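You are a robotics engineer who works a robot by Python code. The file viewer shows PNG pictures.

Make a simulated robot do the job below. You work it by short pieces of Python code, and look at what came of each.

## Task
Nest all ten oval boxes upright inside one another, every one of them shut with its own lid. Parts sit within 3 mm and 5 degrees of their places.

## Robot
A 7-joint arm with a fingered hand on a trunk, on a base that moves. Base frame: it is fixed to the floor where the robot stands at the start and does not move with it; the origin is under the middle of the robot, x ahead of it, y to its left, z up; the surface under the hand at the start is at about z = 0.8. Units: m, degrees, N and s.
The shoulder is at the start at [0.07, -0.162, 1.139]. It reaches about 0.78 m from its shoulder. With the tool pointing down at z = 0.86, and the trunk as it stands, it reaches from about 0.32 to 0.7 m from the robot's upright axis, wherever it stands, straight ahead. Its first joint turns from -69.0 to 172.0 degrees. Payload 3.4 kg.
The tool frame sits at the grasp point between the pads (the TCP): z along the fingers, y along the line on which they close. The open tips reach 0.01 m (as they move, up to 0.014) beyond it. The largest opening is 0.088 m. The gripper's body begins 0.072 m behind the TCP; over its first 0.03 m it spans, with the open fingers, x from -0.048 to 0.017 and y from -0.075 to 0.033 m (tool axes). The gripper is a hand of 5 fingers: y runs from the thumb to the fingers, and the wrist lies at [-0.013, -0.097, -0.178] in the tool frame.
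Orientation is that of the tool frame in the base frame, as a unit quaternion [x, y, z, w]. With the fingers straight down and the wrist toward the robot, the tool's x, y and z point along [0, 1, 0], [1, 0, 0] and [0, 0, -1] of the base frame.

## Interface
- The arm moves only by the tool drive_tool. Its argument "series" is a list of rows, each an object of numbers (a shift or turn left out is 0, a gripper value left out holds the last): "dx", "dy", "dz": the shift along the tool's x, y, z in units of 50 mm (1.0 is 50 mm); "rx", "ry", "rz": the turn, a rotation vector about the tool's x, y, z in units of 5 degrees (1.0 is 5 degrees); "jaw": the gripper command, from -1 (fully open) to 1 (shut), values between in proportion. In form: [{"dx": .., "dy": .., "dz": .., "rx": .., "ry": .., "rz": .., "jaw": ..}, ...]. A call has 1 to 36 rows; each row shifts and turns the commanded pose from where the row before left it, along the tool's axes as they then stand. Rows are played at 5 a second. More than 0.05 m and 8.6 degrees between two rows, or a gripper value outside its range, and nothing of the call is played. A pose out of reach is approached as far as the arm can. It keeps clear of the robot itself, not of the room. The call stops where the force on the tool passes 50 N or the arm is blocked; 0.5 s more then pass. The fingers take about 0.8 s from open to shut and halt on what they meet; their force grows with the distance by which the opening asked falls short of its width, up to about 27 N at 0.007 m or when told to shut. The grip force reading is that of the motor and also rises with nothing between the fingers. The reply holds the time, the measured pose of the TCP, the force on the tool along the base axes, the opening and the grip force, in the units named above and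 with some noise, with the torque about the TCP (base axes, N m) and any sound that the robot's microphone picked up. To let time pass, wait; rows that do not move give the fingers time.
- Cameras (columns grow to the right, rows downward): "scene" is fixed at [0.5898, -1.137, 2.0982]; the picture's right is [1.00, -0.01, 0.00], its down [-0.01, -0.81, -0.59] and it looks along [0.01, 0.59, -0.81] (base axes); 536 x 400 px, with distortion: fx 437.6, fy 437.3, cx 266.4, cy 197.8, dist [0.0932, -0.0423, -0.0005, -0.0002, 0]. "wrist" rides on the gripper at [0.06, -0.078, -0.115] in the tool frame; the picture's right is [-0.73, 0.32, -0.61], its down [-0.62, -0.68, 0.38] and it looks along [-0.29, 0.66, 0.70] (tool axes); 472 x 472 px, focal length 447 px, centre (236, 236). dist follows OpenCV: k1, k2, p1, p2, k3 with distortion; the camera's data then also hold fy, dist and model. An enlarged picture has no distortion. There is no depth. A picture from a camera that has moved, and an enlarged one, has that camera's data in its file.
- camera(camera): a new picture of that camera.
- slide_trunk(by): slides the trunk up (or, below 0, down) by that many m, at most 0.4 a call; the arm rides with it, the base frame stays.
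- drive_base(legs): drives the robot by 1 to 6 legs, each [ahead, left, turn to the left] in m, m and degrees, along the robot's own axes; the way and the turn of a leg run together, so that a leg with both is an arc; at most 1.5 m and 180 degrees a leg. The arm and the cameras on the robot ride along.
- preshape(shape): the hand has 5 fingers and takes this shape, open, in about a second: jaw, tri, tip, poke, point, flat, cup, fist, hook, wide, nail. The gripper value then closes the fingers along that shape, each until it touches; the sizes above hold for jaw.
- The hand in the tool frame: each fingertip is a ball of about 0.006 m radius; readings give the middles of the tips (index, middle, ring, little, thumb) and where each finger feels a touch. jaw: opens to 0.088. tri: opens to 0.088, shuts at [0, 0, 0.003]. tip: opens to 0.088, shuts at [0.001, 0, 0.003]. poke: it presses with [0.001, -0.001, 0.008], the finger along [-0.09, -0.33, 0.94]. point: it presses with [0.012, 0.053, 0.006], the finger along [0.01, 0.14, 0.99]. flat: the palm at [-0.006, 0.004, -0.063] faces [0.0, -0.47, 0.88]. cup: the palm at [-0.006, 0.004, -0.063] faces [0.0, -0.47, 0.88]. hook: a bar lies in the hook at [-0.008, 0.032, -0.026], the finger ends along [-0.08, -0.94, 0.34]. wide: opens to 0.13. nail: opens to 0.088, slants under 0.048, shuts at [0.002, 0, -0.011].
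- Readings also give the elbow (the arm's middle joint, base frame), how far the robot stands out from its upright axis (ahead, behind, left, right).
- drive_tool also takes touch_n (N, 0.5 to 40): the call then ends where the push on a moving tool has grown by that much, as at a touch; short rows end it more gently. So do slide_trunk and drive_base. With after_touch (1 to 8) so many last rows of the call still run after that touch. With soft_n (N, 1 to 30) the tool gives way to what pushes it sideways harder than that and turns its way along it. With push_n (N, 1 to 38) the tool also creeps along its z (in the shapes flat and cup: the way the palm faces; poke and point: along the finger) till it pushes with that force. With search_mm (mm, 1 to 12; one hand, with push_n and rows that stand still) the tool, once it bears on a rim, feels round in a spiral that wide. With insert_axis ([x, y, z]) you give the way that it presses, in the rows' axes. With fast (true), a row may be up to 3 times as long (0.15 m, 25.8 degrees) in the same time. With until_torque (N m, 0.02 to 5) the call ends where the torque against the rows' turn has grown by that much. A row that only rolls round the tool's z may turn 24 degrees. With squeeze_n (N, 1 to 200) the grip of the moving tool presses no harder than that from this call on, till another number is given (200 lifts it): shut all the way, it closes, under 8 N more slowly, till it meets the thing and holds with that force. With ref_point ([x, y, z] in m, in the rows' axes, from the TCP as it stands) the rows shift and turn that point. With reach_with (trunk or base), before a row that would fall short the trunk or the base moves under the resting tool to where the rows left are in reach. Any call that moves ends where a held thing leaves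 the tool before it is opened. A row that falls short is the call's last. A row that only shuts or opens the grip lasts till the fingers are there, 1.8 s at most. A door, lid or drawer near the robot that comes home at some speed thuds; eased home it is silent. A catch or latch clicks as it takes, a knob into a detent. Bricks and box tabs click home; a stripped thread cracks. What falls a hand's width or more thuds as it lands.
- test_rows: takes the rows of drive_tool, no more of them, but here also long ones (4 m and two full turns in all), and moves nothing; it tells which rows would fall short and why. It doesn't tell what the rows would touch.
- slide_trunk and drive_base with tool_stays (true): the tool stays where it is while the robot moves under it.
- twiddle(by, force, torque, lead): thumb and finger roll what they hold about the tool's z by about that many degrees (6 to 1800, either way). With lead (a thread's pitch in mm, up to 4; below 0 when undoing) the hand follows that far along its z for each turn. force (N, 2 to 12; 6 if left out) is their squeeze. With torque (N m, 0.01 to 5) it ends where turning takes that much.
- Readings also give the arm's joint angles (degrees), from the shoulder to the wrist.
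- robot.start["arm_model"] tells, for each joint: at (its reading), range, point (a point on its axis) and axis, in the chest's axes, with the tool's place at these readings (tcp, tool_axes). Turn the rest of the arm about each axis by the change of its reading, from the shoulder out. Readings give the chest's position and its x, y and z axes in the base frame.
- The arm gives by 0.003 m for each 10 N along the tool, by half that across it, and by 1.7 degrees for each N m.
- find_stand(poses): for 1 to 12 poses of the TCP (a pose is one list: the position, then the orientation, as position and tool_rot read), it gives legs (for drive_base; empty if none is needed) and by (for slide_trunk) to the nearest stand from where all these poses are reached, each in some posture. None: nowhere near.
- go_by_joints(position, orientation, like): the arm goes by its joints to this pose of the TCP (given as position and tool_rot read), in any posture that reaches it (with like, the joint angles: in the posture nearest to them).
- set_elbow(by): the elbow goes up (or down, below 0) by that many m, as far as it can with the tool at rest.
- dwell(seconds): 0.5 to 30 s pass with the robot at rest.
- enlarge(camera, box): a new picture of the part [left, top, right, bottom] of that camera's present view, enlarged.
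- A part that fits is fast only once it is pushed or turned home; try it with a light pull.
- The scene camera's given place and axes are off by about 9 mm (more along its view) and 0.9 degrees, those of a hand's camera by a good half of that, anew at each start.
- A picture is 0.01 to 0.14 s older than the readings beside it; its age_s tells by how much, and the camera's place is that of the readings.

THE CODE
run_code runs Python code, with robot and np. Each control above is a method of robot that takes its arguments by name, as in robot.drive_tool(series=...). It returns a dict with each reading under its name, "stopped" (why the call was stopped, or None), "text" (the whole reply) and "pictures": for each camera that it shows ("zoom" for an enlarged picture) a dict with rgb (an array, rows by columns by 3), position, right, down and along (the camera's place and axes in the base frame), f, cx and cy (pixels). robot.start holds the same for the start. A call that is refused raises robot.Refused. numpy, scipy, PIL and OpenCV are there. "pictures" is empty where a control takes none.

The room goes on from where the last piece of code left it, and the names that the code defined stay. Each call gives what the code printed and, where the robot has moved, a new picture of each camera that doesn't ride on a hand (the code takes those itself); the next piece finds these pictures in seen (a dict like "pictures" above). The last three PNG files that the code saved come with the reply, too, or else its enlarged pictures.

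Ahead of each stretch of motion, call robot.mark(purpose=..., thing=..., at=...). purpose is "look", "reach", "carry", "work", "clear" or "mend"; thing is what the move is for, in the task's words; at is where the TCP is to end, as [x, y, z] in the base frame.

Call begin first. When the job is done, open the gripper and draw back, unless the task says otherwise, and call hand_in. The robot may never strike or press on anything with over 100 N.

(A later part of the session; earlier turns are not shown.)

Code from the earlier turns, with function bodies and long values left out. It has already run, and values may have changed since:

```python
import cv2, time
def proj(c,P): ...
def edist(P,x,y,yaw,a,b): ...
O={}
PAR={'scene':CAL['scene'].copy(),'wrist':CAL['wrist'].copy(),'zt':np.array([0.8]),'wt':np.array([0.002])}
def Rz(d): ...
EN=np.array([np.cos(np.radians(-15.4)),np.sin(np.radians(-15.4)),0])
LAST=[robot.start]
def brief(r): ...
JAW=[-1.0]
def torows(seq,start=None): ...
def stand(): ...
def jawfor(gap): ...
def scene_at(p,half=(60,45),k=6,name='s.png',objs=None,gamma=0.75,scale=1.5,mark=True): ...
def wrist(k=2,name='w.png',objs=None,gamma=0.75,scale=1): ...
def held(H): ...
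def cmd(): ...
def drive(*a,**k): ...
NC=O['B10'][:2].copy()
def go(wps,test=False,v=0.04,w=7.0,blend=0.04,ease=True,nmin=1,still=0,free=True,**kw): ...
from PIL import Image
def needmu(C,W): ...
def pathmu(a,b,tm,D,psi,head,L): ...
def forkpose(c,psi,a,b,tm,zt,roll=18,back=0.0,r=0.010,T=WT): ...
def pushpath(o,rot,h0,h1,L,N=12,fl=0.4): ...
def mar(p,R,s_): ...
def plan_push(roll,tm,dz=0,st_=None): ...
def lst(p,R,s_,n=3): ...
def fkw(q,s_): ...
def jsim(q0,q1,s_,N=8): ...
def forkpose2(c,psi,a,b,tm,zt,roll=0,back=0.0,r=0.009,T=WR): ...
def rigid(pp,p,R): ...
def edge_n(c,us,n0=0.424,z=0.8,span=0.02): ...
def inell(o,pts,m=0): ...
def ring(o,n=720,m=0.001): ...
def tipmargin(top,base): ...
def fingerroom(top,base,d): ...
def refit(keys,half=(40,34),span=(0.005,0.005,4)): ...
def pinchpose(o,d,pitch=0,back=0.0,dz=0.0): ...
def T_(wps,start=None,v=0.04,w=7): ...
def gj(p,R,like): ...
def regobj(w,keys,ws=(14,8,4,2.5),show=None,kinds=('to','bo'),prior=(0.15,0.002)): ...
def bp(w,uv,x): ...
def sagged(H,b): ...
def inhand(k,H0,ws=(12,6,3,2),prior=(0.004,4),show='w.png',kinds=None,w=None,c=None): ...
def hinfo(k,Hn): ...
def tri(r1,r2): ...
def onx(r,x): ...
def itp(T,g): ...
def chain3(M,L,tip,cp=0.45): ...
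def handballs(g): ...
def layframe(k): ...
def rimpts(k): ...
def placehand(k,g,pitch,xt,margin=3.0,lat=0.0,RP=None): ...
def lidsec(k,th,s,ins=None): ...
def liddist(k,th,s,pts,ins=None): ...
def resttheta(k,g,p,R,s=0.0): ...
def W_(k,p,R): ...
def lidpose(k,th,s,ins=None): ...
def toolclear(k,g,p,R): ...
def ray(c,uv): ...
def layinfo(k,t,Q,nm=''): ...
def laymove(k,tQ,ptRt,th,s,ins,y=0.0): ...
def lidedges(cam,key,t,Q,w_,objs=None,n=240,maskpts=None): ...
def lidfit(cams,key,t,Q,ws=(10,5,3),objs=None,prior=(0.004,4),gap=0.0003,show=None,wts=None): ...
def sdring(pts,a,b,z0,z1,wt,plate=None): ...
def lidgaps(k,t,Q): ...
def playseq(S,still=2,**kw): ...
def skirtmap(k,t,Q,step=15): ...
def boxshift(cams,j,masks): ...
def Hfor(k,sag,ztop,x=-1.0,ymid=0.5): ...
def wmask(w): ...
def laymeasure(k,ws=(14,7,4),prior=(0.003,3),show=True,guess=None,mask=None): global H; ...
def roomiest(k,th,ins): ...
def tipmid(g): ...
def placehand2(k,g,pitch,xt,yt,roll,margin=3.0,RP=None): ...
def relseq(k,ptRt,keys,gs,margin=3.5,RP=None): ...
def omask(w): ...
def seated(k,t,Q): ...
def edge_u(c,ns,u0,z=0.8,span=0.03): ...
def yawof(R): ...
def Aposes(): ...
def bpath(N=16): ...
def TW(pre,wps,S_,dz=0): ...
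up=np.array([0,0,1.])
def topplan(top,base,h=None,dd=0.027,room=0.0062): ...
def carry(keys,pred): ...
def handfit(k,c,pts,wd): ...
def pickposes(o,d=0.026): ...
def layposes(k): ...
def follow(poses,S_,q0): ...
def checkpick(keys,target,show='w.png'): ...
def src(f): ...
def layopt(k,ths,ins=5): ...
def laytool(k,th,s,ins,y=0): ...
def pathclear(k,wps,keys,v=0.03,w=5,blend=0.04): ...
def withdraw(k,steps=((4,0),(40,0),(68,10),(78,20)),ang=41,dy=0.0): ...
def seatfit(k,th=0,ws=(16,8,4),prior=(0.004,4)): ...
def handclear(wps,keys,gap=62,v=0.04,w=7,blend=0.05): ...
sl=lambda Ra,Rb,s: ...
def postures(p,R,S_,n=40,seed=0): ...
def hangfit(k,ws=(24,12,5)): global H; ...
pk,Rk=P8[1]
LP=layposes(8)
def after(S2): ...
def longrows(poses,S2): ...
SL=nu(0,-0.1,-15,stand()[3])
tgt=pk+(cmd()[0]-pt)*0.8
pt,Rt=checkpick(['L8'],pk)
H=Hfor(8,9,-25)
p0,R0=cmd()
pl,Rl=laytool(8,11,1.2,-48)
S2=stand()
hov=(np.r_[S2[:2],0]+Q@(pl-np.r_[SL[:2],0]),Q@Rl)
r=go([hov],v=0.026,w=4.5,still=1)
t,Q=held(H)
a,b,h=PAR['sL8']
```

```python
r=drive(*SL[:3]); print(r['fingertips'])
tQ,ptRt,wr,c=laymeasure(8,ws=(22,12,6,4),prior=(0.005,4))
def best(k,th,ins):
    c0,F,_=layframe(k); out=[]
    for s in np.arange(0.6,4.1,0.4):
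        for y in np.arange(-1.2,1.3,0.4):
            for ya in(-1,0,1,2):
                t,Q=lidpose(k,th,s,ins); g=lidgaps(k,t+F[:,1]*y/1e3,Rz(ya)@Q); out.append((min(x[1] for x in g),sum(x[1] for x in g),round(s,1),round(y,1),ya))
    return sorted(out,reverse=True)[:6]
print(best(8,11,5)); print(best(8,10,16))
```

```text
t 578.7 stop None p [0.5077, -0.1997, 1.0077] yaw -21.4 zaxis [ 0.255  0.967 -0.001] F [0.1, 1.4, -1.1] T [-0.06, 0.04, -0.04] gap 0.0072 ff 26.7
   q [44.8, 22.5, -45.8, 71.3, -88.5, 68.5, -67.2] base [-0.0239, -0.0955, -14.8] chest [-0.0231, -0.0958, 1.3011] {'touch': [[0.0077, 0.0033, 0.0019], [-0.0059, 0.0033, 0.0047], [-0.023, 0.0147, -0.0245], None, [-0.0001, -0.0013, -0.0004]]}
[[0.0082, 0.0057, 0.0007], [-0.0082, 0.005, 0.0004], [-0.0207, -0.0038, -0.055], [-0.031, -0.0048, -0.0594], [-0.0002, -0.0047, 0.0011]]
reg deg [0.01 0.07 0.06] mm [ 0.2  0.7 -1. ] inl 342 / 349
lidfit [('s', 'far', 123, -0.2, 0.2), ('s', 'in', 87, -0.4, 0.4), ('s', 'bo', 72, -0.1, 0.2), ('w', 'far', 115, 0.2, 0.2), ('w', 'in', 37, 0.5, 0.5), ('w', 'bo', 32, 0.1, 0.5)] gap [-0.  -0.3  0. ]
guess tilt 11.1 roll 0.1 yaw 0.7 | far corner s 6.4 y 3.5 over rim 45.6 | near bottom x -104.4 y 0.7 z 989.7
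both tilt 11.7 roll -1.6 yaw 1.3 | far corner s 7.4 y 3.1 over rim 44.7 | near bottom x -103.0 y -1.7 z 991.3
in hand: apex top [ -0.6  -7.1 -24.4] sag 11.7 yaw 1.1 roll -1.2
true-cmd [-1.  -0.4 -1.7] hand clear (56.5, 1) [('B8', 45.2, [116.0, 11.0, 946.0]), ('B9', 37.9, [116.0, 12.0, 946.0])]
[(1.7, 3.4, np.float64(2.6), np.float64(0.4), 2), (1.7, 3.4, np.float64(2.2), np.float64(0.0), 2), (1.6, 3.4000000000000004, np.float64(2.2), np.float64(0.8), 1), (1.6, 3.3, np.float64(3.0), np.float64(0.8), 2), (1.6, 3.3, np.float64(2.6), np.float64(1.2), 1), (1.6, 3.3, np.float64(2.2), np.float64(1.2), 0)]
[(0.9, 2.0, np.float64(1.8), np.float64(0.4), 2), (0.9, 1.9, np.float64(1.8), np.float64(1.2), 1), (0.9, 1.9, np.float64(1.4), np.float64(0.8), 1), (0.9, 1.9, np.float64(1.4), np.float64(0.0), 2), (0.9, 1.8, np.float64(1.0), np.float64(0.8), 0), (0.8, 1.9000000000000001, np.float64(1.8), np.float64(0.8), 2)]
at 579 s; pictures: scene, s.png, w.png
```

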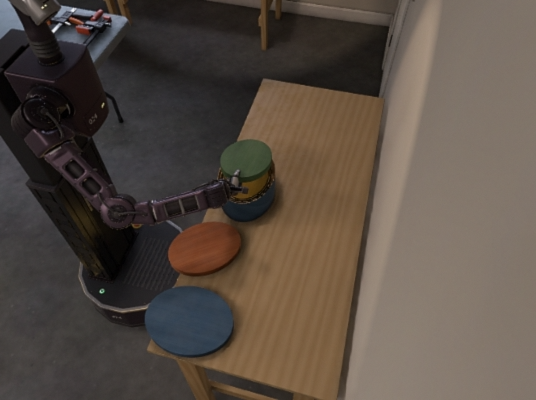

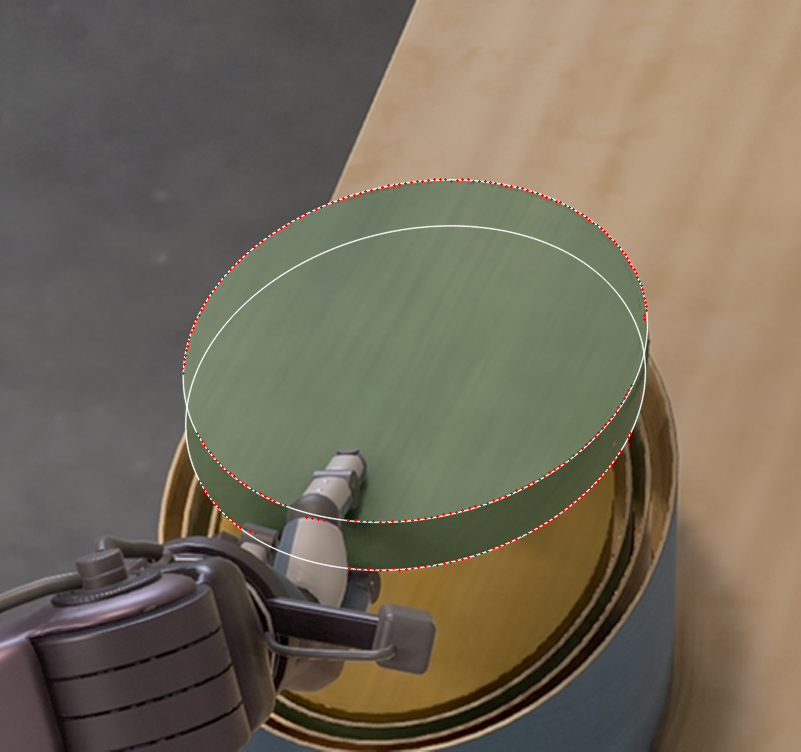

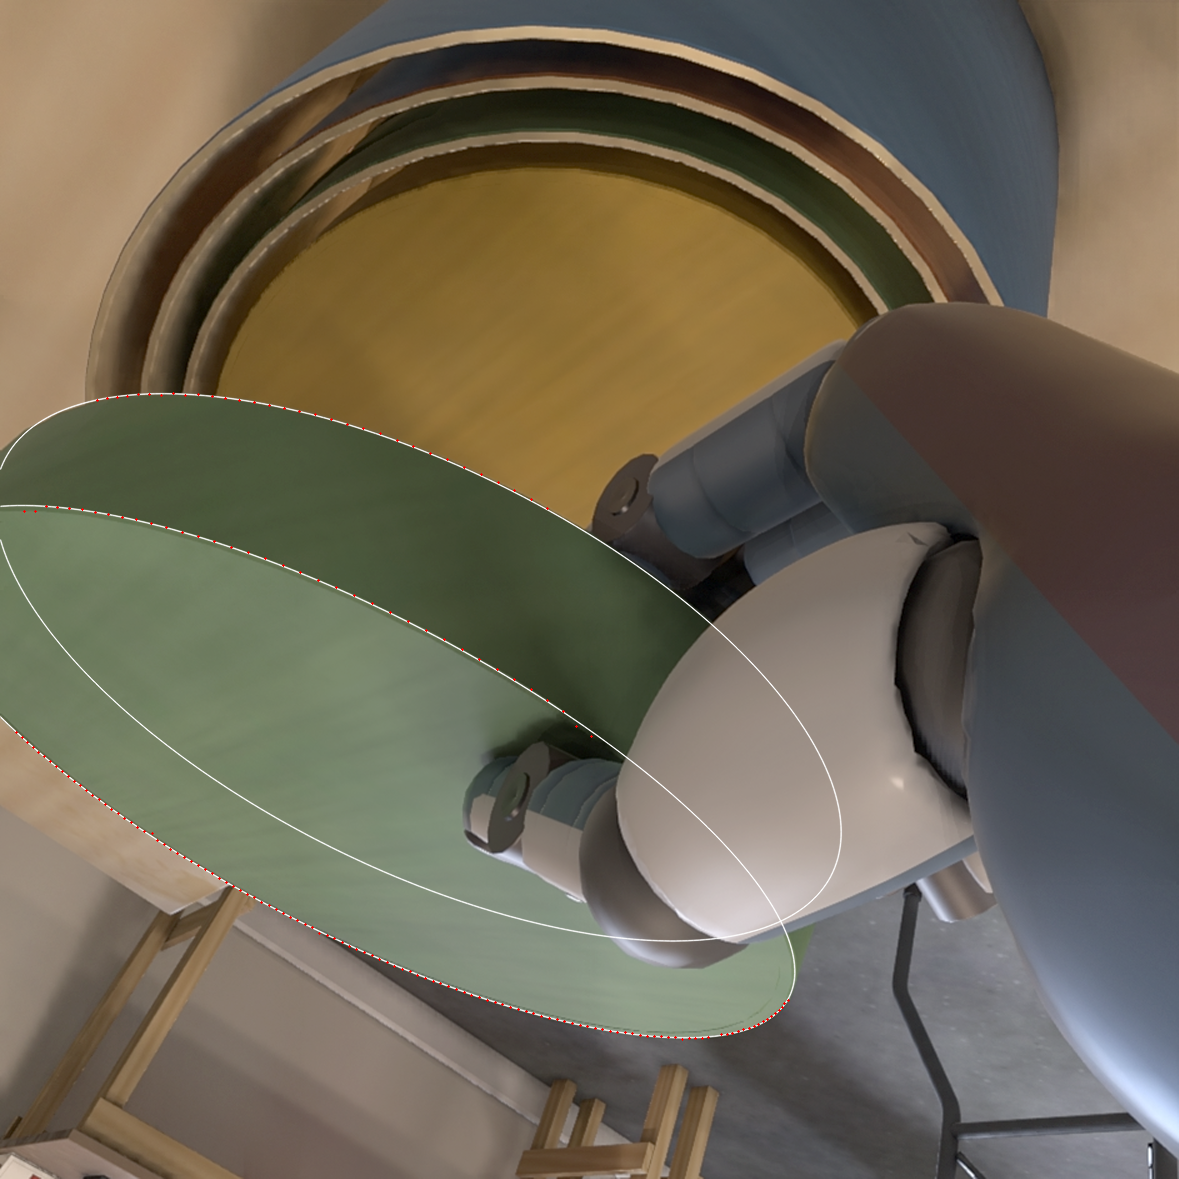

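```python
def laymove(k,tQ,ptRt,th,s,ins,y=0.0,yaw=0.0):
    t,Q=lidpose(k,th,s,ins); t=t+layframe(k)[1][:,1]*y/1e3; Q=Rz(yaw)@Q; t0,Q0=tQ
    if (Q.T@Q0)[0,0]<0: Q=Q@Rz(180)
    dR=Q@Q0.T; pt,Rt=ptRt; pn=t+dR@(pt-t0); Rn=dR@Rt; pc,Rc=cmd()
    return pc+(pn-pt),dR@Rc,pn,Rn
pc1,Rc1,_,_=laymove(8,tQ,ptRt,11,2.0,-22,y=0.6,yaw=1); pc,Rc,pn,Rn=laymove(8,tQ,ptRt,11,2.0,-7,y=0.6,yaw=1); print(toolclear(8,4,pn,Rn))
r=go([(pc1,Rc1),(pc,Rc)],v=0.007,w=1.2,blend=0.008,still=2); print(r['fingertips'])
tQ,ptRt,wr,c=laymeasure(8,ws=(14,7,4),prior=(0.003,2))
```

```text
(15.9, 1)
t 580.9 stop None p [0.5062, -0.2054, 0.968] yaw 137.1 zaxis [0.265 0.964 0.014] F [-0.2, 0.0, -0.7] T [-0.03, 0.02, 0.0] gap 0.0076 ff 26.9
   q [42.8, 20.4, -45.6, 63.3, -86.7, 67.6, -74.5] base [-0.0239, -0.0956, -14.8] chest [-0.023, -0.0953, 1.3011] {'mean force': [-0.3, 0.12, -0.82], 'touch': [[0.0079, 0.0032, 0.0021], [-0.0055, 0.0032, 0.0032], [-0.0232, 0.0153, -0.0235], None, [0.001, -0.0027, 0.0003]], "joints allow a turn about the tool's z of": [20.0, -80.0]}
   rows 10 err mm [-0.   0.3  0.4] deg [ 0.15  0.24 -0.  ]
[[0.0082, 0.0057, 0.0007], [-0.0082, 0.005, 0.0004], [-0.0207, -0.0038, -0.055], [-0.031, -0.0048, -0.0594], [0.0012, -0.0045, 0.0015]]
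reg deg [0.02 0.07 0.01] mm [ 1.   0.2 -0.3] inl 227 / 243
lidfit [('s', 'far', 122, -0.1, 0.1), ('s', 'in', 86, -0.4, 0.4), ('s', 'bo', 74, 0.1, 0.2), ('w', 'far', 115, 0.2, 0.3), ('w', 'in', 38, 0.6, 0.7), ('w', 'bo', 31, -0.1, 0.7)] gap [ 0.  -0.3  0.1]
guess tilt 10.9 roll 0.1 yaw 1.0 | far corner s 2.0 y 2.9 over rim 7.7 | near bottom x -109.0 y -1.0 z 951.3
both tilt 10.8 roll 1.1 yaw 1.5 | far corner s 2.0 y 4.5 over rim 8.1 | near bottom x -109.0 y -1.2 z 951.3
in hand: apex top [  0.   -7.1 -24.5] sag 11.6 yaw 0.6 roll -0.2
true-cmd [-1.4 -0.6 -1.5] hand clear (16.3, 1) [('B8', 8.3, [108.0, -4.0, 901.0]), ('B9', 5.1, [111.0, -24.0, 908.0])]
at 581 s; pictures: scene, s.png, w.png
```

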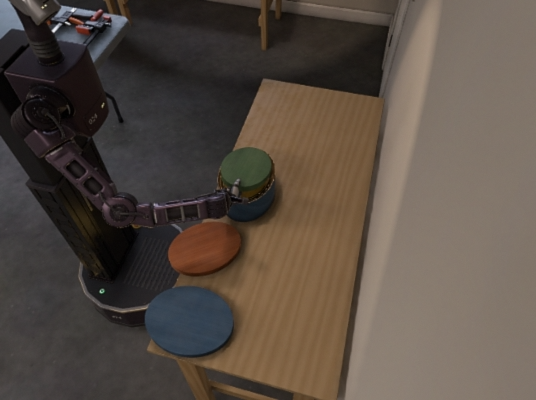

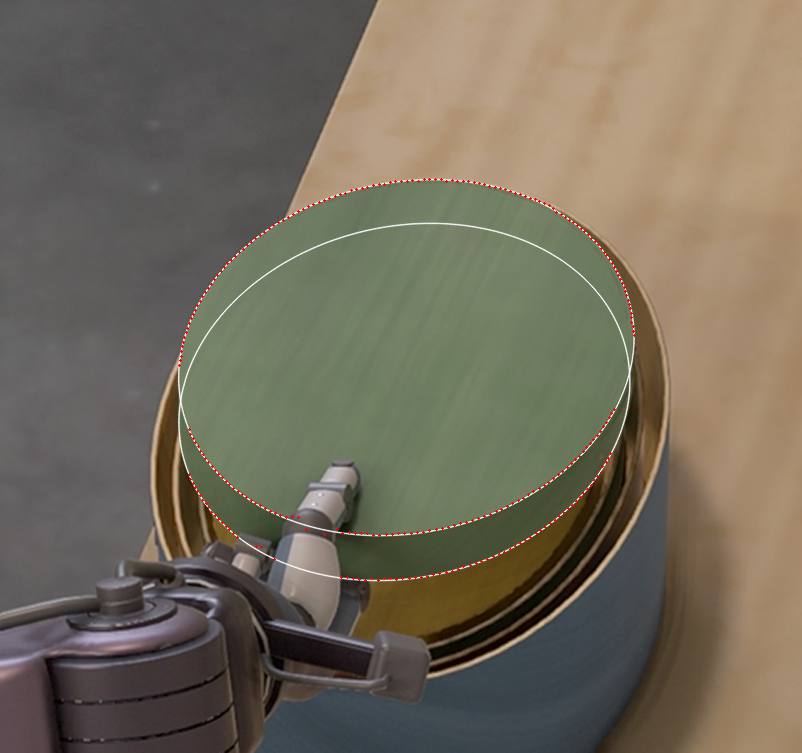

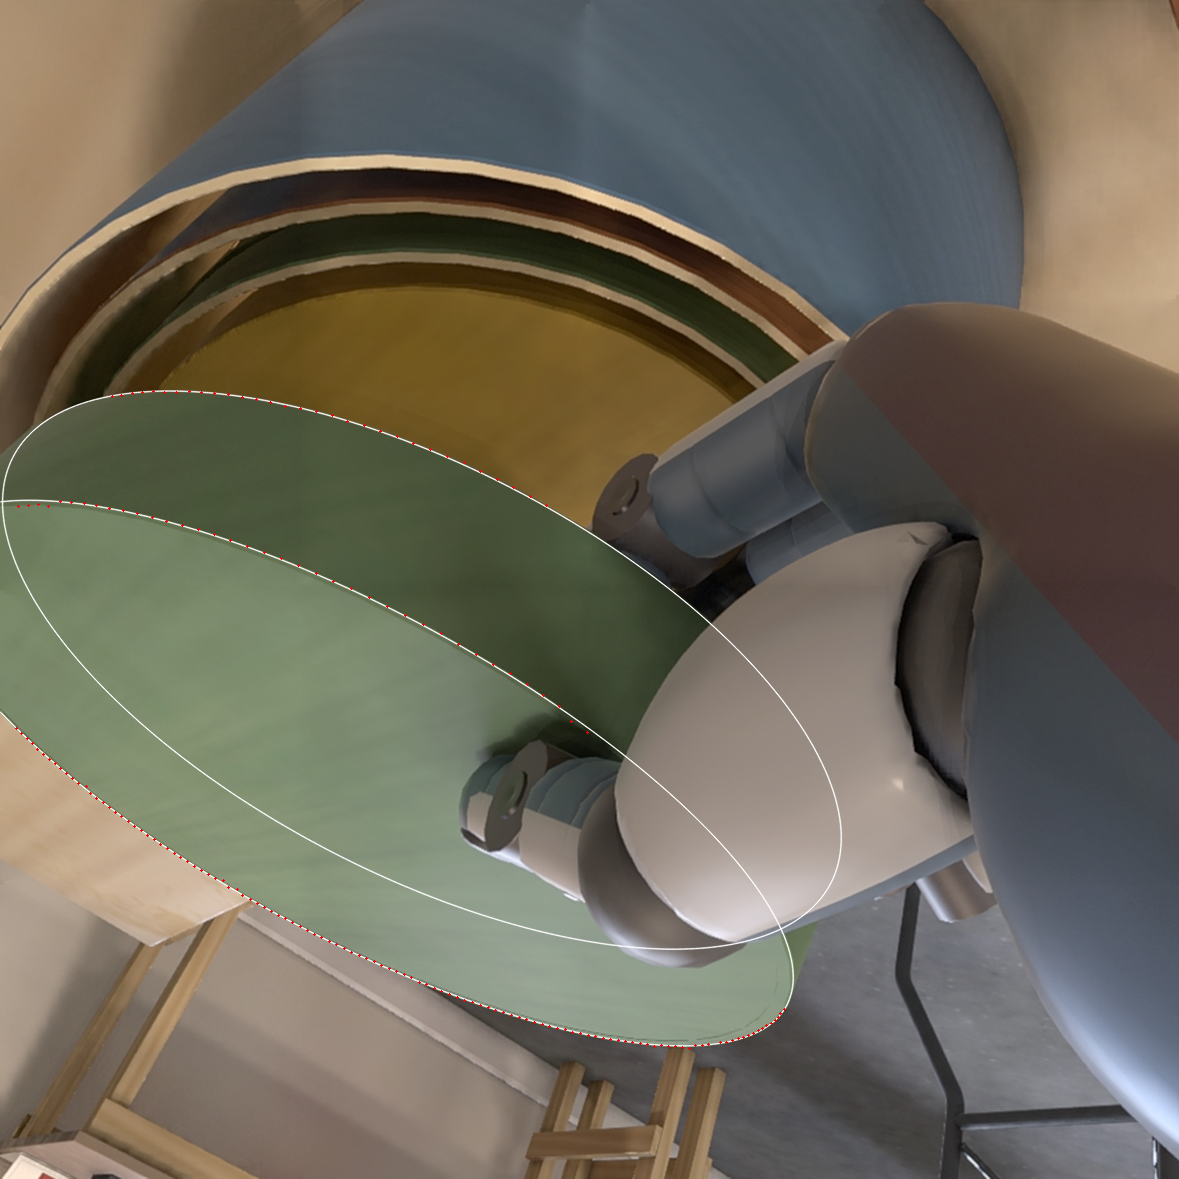

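```python
pc1,Rc1,_,_=laymove(8,tQ,ptRt,11.4,2.1,-3,y=0.6,yaw=1); pc,Rc,pn,Rn=laymove(8,tQ,ptRt,11.5,2.0,5.3,y=0.6,yaw=1); print(toolclear(8,4,pn,Rn))
r=go([(pc1,Rc1),(pc,Rc)],v=0.003,w=0.8,blend=0.002,still=2); print(r['fingertips'])
tQ,ptRt,wr,c=laymeasure(8,ws=(12,7,4),prior=(0.002,1.5))
```

```text
(5.9, 1)
t 582.7 stop None p [0.5057, -0.2055, 0.9553] yaw 158.1 zaxis [0.272 0.962 0.001] F [0.4, -0.2, -1.0] T [-0.03, -0.02, -0.02] gap 0.0077 ff 27.2
   q [42.1, 20.1, -46.0, 62.6, -87.6, 66.0, -75.7] base [-0.0239, -0.0956, -14.8] chest [-0.023, -0.0953, 1.3011] {'mean force': [0.46, 0.45, -0.81], 'touch': [[0.0075, 0.0022, 0.0013], [-0.0061, 0.0034, 0.0036], [-0.0225, 0.0146, -0.0233], None, [0.0011, -0.0014, 0.0003]], "joints allow a turn about the tool's z of": [20.0, -80.0]}
   rows 9 err mm [-0.7 -0.7 -1.4] deg [-0.02  0.02 -0.13]
[[0.0082, 0.0057, 0.0007], [-0.0082, 0.005, 0.0004], [-0.0207, -0.0038, -0.055], [-0.031, -0.0048, -0.0594], [0.0012, -0.0045, 0.0015]]
reg deg [0.02 0.06 0.04] mm [ 0.  -0.9 -0.2] inl 190 / 210
lidfit [('s', 'far', 122, -0.2, 0.2), ('s', 'in', 81, -0.4, 0.4), ('s', 'bo', 72, 0.1, 0.2), ('w', 'far', 116, 0.2, 0.7), ('w', 'in', 38, -0.0, 0.4), ('w', 'bo', 31, 0.5, 0.5)] gap [-0.1 -0.2  0. ]
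guess tilt 11.5 roll 0.1 yaw 0.8 | far corner s 2.2 y 1.8 over rim -5.0 | near bottom x -108.3 y -1.4 z 940.9
both tilt 11.5 roll 0.3 yaw 0.8 | far corner s 2.3 y 1.8 over rim -4.9 | near bottom x -108.2 y -1.3 z 940.8
in hand: apex top [  0.1  -7.1 -24.3] sag 11.6 yaw 0.7 roll -0.0
true-cmd [-0.7  0.  -0.2] hand clear (6.4, 1) [('B8', 2.1, [101.0, -32.0, 898.0]), ('B9', 1.1, [92.0, -52.0, 908.0])]
at 583 s; pictures: scene, s.png, w.png
```

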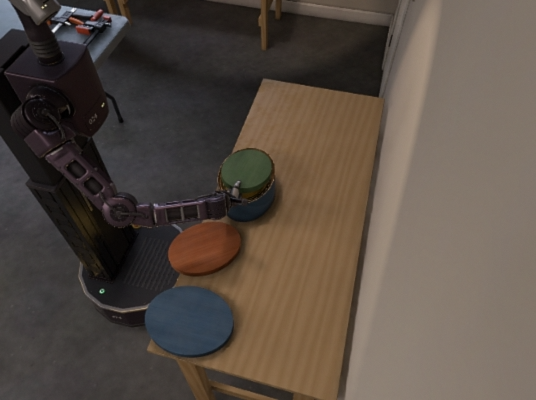

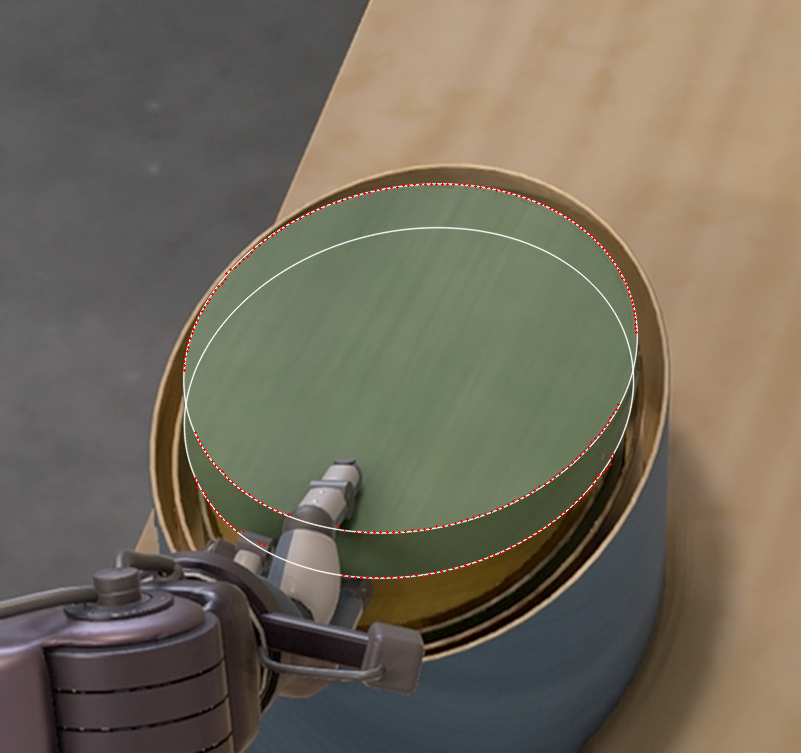

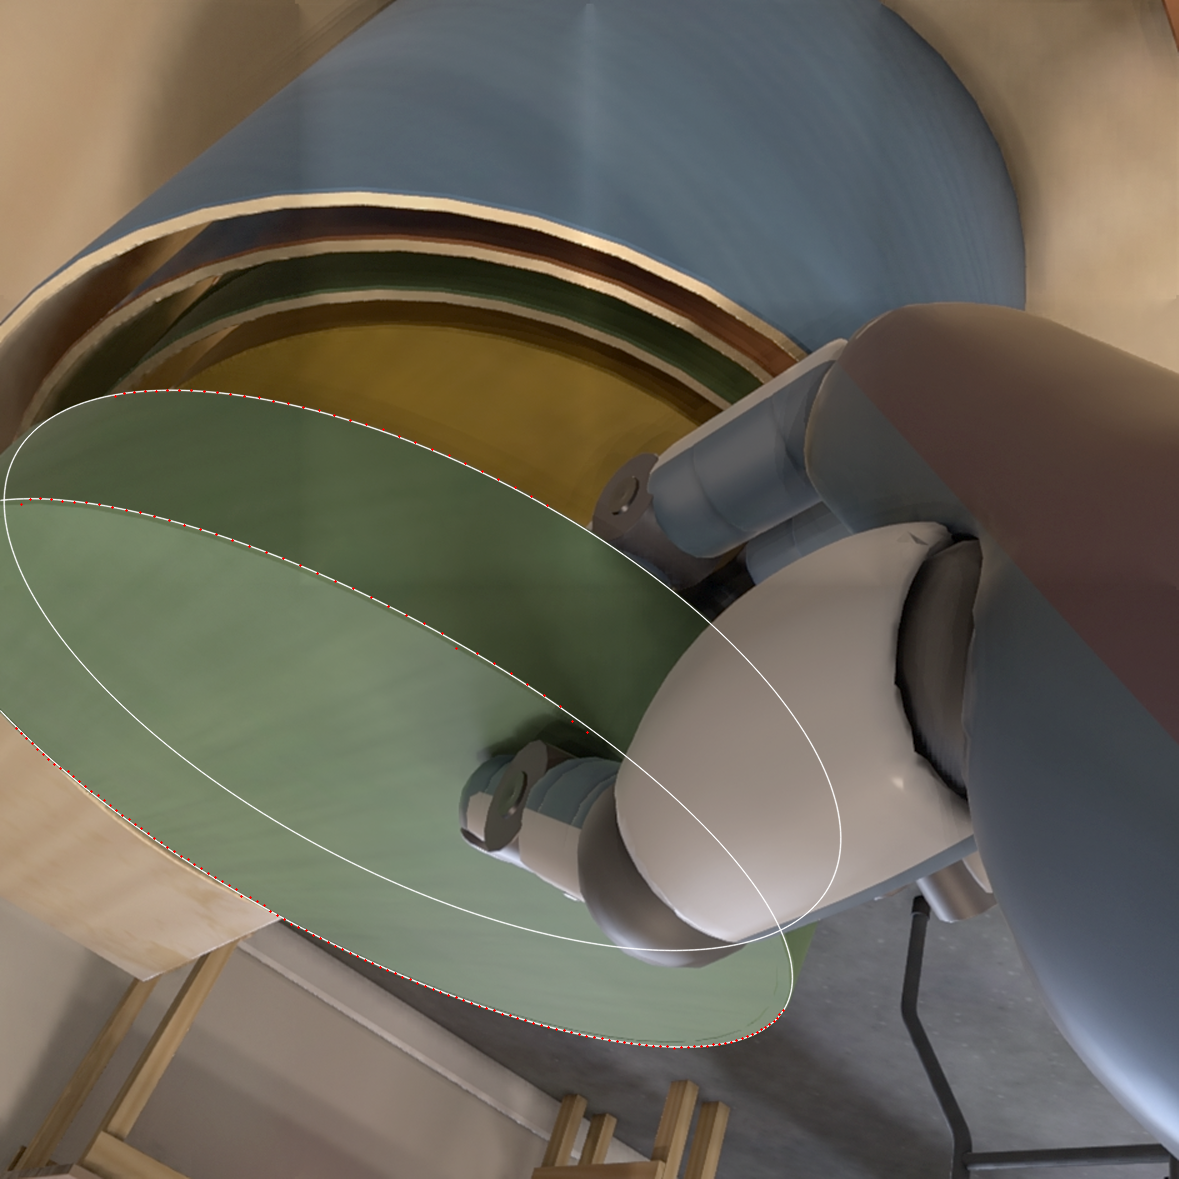

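```python
pt,Rt=ptRt; dcmd=cmd()[0]-pt; yt=-0.5
keys=[(9,2,0,yt,0),(14,5,0,yt,2),(22,12,-1.5,yt,5),(32,20,-5,yt,8),(44,28,-11,yt,8),(56,35,-18,yt,8),(62,39,-23,yt,8)]
S=relseq(8,ptRt,keys,np.arange(10,63,4),margin=5.2,RP=rimpts(8))
seq=[(p+dcmd,R,jawfor(g/1e3)) for p,R,g in S]; d=layframe(8)[1]@np.array([-np.cos(np.radians(41)),0,np.sin(np.radians(41))]); seq+=[(seq[-1][0]+d*s,seq[-1][1],seq[-1][2]) for s in(0.04,0.08)]
print(robot.test_rows(series=torows(seq,cmd()))['text'][:60])
```

```text
start [  4.   -0.1 -78.3   0.4   0.4]
10 [-79.5  -1.6 954.7] tip [-78.3  -0.5 943.8] 1 (6.1, 1) (np.float64(15.0), 0, 27)
14 [-79.2  -1.9 953.6] tip [-78.3  -0.5 940.7] 1 (5.8, 1) (np.float64(14.2), 0, 13)
18 [-79.2  -2.4 952.2] tip [-79.1  -0.5 937.2] 1 (5.6, 1) (np.float64(14.0), 0, 13)
22 [-78.9  -3.  950.9] tip [-79.8  -0.5 933.8] 1 (5.4, 1) (np.float64(13.6), 0, 14)
26 [-79.1  -3.6 950.5] tip [-81.2  -0.5 931.4] 1 (5.2, 1) (np.float64(13.6), 0, 14)
30 [-78.9  -4.2 950.6] tip [-82.6  -0.5 929.7] 1 (5.2, 1) (np.float64(13.6), 0, 15)
34 [-78.8  -4.7 950.3] tip [-84.3  -0.5 927.8] 1 (5.2, 1) (np.float64(13.6), 0, 15)
38 [-79.   -5.  949.6] tip [-86.3  -0.5 925.5] 1 (5.2, 1) (np.float64(13.4), 0, 15)
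42 [-78.9  -5.3 948.4] tip [-88.3  -0.5 922.8] 1 (5.2, 1) (np.float64(13.0), 0, 15)
46 [-79.   -5.6 947.3] tip [-90.5  -0.5 920.3] 1 (5.2, 1) (np.float64(12.6), 0, 16)
50 [-79.2  -5.9 946.5] tip [-92.8  -0.5 918.3] 1 (5.2, 1) (np.float64(12.4), 0, 16)
54 [-79.3  -6.2 945.9] tip [-95.2  -0.5 916.5] 1 (5.2, 1) (np.float64(12.0), 0, 17)
58 [-79.6  -6.5 945.7] tip [-98.   -0.5 915.2] 1 (5.2, 1) (np.float64(11.8), 0, 18)
62 [-80.2  -6.8 946. ] tip [-101.3   -0.5  914.6] 1 (5.2, 1) (np.float64(11.6), 0, 19)
every row is in reach
fingertips at the last pose, as now be
at 583 s; pictures: scene
```

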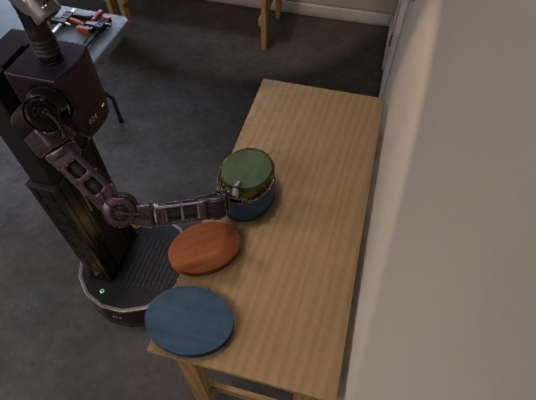

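```python
robot.mark(purpose='carry',thing='lid 8',at=[float(x) for x in S[-1][0]])
r=playseq(S); print(r.get('touch'))
t,Q=lidpose(8,11,2)
tQ,ptRt,wr,c=laymeasure(8,ws=(20,10,5),prior=(0.004,3),guess=(t,Q),mask=lambda w:wmask(w)|omask(w))
```

```text
t 586.0 stop None p [0.512, -0.2083, 0.9467] yaw -120.1 zaxis [ 0.228  0.742 -0.63 ] F [-0.5, 0.5, -0.5] T [0.0, 0.0, 0.01] gap 0.0624 ff 0.0
   q [68.3, 16.9, -84.6, 64.5, -95.1, 72.6, -36.4] base [-0.0239, -0.0956, -14.8] chest [-0.0234, -0.0961, 1.2982] {'mean force': [-0.39, 0.17, -0.81], "joints allow a turn about the tool's z of": [30.0, -180.0]}
   tips [[0.0069, 0.0377, 0.0035], [-0.007, 0.0372, 0.0034], [-0.0206, -0.0056, -0.0465], [-0.0312, -0.0072, -0.0519], [0.0005, -0.0373, 0.0032]]
None
reg deg [0.02 0.04 0.03] mm [-0.8  0.1  0.2] inl 115 / 120
lidfit [('s', 'far', 47, -0.1, 0.7), ('s', 'in', 76, -0.3, 0.3), ('s', 'bo', 65, 0.5, 0.6), ('w', 'far', 14, -0.0, 0.3), ('w', 'in', 29, 0.4, 1.6), ('w', 'bo', 30, -0.1, 0.4)] gap [-0.2  0.2  0.1]
guess tilt 11.0 roll 0.0 yaw 0.0 | far corner s 2.0 y -0.0 over rim -19.6 | near bottom x -108.9 y -0.0 z 924.2
both tilt 10.7 roll -5.6 yaw 1.5 | far corner s 1.8 y 3.7 over rim -18.3 | near bottom x -109.3 y -1.9 z 924.3
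in hand: apex top [ -5.5  15.8 -19.4] sag -27.9 yaw -5.9 roll -13.0
true-cmd [-0.5 -0.7 -0.8] hand clear (4.3, 1) [('B8', -0.1, [99.0, 32.0, 901.0]), ('B9', 0.7, [57.0, 78.0, 908.0])]
at 586 s; pictures: scene, s.png, w.png
```

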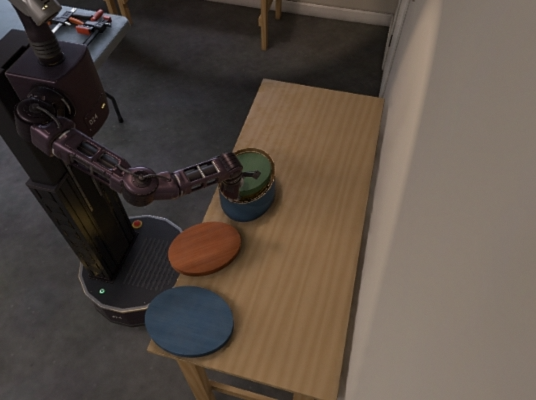

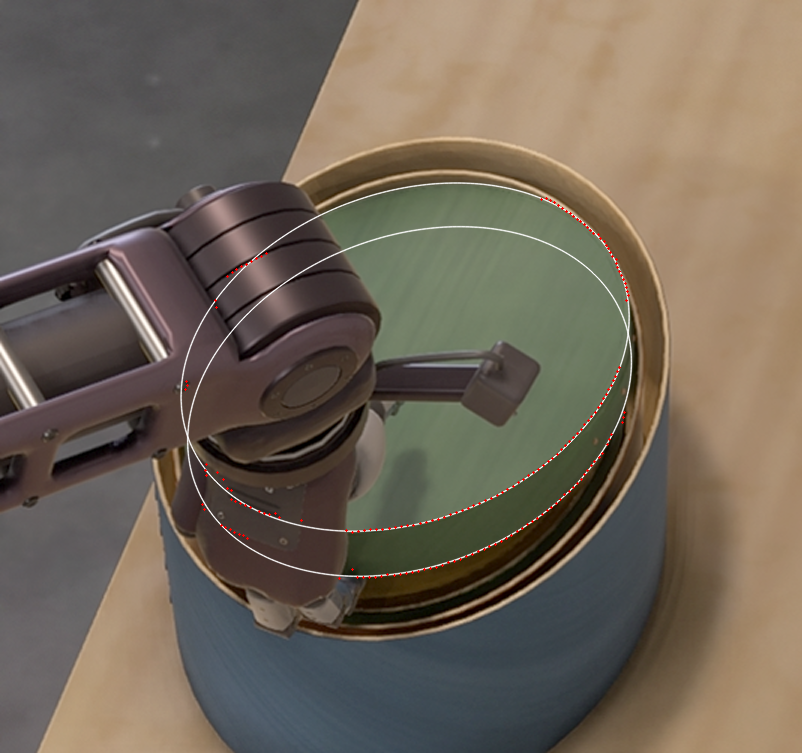

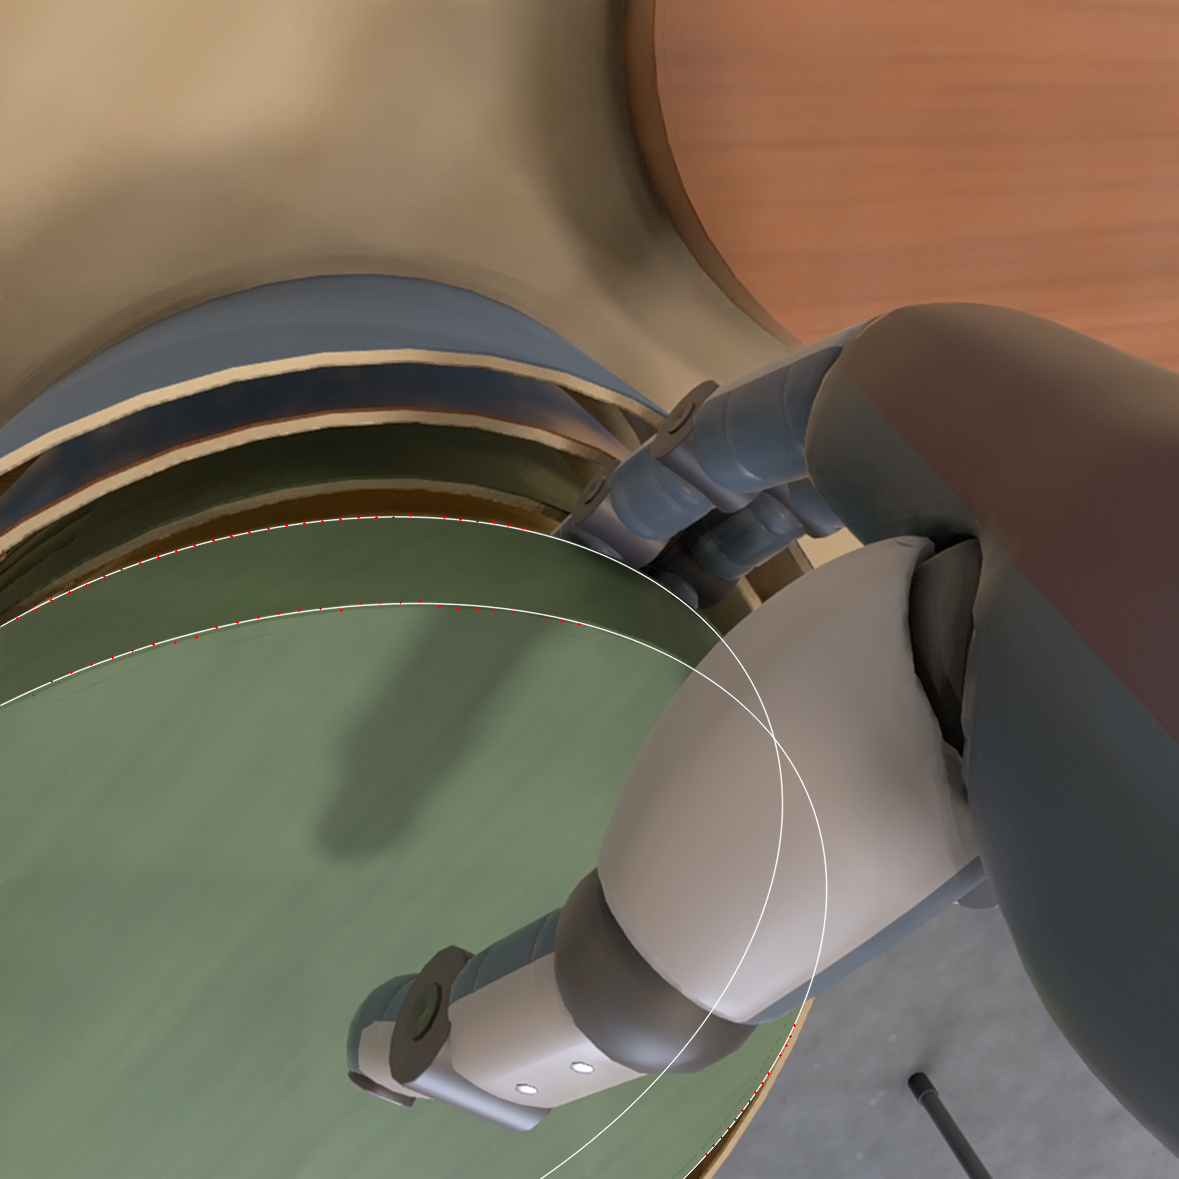

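```python
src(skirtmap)
def sidegaps(k,t,Q):
    a,b,h=PAR['sL%d'%k]; c0,F,_=layframe(k); Q=Q@Rz(180) if (F.T@Q)[0,0]<0 else Q
    for ph in range(-165,181,15):
        cs=np.array([np.cos(np.radians(ph)),np.sin(np.radians(ph)),0]); pi_=t+Q@(cs*[a-.0018,b-.0018,0]); po=t+Q@(cs*[a,b,0]); o=O['B%d'%k]
        s='%4d bottom over own rim %5.1f  clear of own wall %4.1f'%(ph,(pi_[2]-o[6])*1e3,edist(pi_[None],*o[:5])[0]*1e3)
        if k<10: o2=O['B%d'%(k+1)]; s+='  | over next rim %5.1f clear %4.1f'%((po[2]-o2[6])*1e3,(-edist(po[None],*o2[:5])[0]-0.0017)*1e3)
        print(s)
sidegaps(8,*tQ)
cc=scene_at(np.r_[NC+0.085*EN[:2],0.905],half=(20,24),name=None); Image.fromarray((255*(cc['rgb']/255.)**.65).astype(np.uint8)).resize((cc['rgb'].shape[1]*2,cc['rgb'].shape[0]*2),Image.BICUBIC).save('s.png')
```

```text
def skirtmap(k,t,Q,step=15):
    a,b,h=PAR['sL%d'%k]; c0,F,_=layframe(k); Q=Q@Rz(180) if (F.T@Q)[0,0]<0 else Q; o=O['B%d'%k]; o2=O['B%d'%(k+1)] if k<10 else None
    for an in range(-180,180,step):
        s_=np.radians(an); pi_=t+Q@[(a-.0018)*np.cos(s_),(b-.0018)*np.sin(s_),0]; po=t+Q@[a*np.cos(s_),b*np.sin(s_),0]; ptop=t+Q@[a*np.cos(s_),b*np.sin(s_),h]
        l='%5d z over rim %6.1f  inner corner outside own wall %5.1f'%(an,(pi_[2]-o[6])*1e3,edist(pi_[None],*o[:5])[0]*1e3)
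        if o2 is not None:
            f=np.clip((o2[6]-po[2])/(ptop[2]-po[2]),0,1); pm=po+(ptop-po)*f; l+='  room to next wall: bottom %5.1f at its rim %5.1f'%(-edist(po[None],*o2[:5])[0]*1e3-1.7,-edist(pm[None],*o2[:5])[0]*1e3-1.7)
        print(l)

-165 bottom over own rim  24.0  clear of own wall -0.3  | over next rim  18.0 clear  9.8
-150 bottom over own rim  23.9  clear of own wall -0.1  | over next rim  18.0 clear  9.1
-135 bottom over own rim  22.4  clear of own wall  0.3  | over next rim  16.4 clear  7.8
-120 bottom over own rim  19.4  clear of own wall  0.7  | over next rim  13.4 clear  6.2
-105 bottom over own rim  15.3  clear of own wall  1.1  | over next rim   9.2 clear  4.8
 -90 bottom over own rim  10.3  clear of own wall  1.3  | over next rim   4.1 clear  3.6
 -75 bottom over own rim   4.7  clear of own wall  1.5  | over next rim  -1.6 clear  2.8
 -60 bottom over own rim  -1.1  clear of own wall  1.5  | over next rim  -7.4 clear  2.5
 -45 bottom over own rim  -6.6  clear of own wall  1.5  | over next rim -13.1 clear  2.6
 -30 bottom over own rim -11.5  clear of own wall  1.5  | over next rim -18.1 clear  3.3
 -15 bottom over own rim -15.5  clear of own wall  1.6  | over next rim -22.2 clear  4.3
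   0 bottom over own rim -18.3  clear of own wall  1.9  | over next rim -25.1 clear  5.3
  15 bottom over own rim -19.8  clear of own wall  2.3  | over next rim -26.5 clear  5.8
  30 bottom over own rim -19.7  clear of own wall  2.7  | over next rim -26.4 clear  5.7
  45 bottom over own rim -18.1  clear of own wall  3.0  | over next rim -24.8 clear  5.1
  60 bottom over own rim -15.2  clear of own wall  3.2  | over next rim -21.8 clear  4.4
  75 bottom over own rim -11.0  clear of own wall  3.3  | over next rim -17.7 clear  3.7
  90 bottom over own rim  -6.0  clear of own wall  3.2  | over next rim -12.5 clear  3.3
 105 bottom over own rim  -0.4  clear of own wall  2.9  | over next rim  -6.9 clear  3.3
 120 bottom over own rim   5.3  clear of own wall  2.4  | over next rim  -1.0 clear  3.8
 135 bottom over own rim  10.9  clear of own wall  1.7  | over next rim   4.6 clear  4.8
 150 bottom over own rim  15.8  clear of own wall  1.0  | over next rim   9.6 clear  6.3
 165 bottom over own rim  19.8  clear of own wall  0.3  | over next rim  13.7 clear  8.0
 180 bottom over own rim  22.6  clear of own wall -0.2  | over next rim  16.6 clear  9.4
at 586 s; pictures: s.png
```

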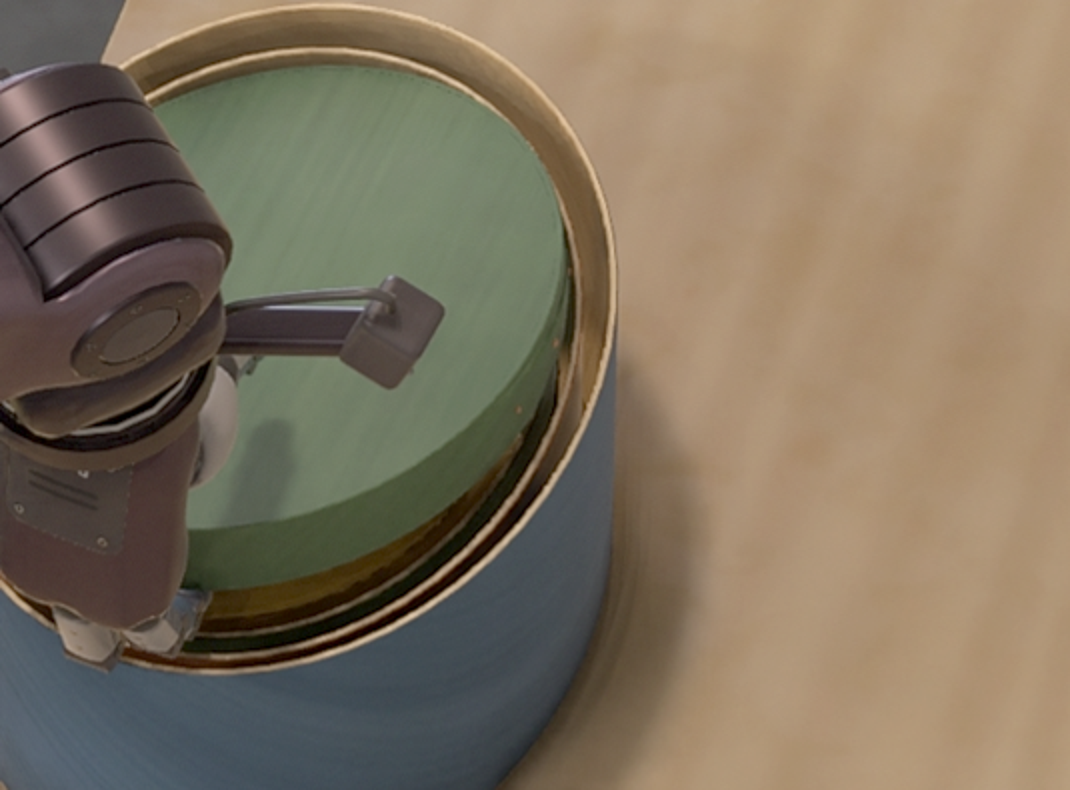

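```python
def zoomover(cam,k,tQ,nm,sc,crop=None,gam=.6):
    a,b,h=PAR['sL%d'%k]; t,Q=tQ; tt=np.linspace(0,2*np.pi,720)
    im=cv2.resize((255*(cam['rgb']/255.)**gam).astype(np.uint8),None,fx=sc,fy=sc,interpolation=cv2.INTER_CUBIC); raw=im.copy()
    def dr(Pw,col):
        uv=(proj(cam,Pw)+.5)*sc-.5
        for u in uv[::3]:
            if abs(u).max()<1e4: cv2.circle(im,(int(u[0]*16),int(u[1]*16)),16,col,-1,cv2.LINE_AA,4)
    for z in(0,h): dr(np.c_[a*np.cos(tt),b*np.sin(tt),np.full(720,z)]@Q.T+t,(255,255,255))
    for j,col in((k,(255,0,0)),(k+1,(0,255,255))):
        if j<=10:
            o=O['B%d'%j]
            for m in(0,0.0017): dr(np.c_[ring(o,720,m),np.full(720,o[6])],col)
    if crop: x0,y0,x1,y1=[int(v*sc) for v in crop]; im=im[y0:y1,x0:x1]; raw=raw[y0:y1,x0:x1]
    Image.fromarray(np.concatenate([raw,im],1)).save(nm)
print(cc['rgb'].shape); zoomover(cc,8,tQ,'s.png',6,crop=(200,60,320,280))
zoomover(wr,8,tQ,'w.png',3,crop=(0,330,260,620))
```

```text
(395, 535, 3)
at 586 s; pictures: s.png, w.png
```

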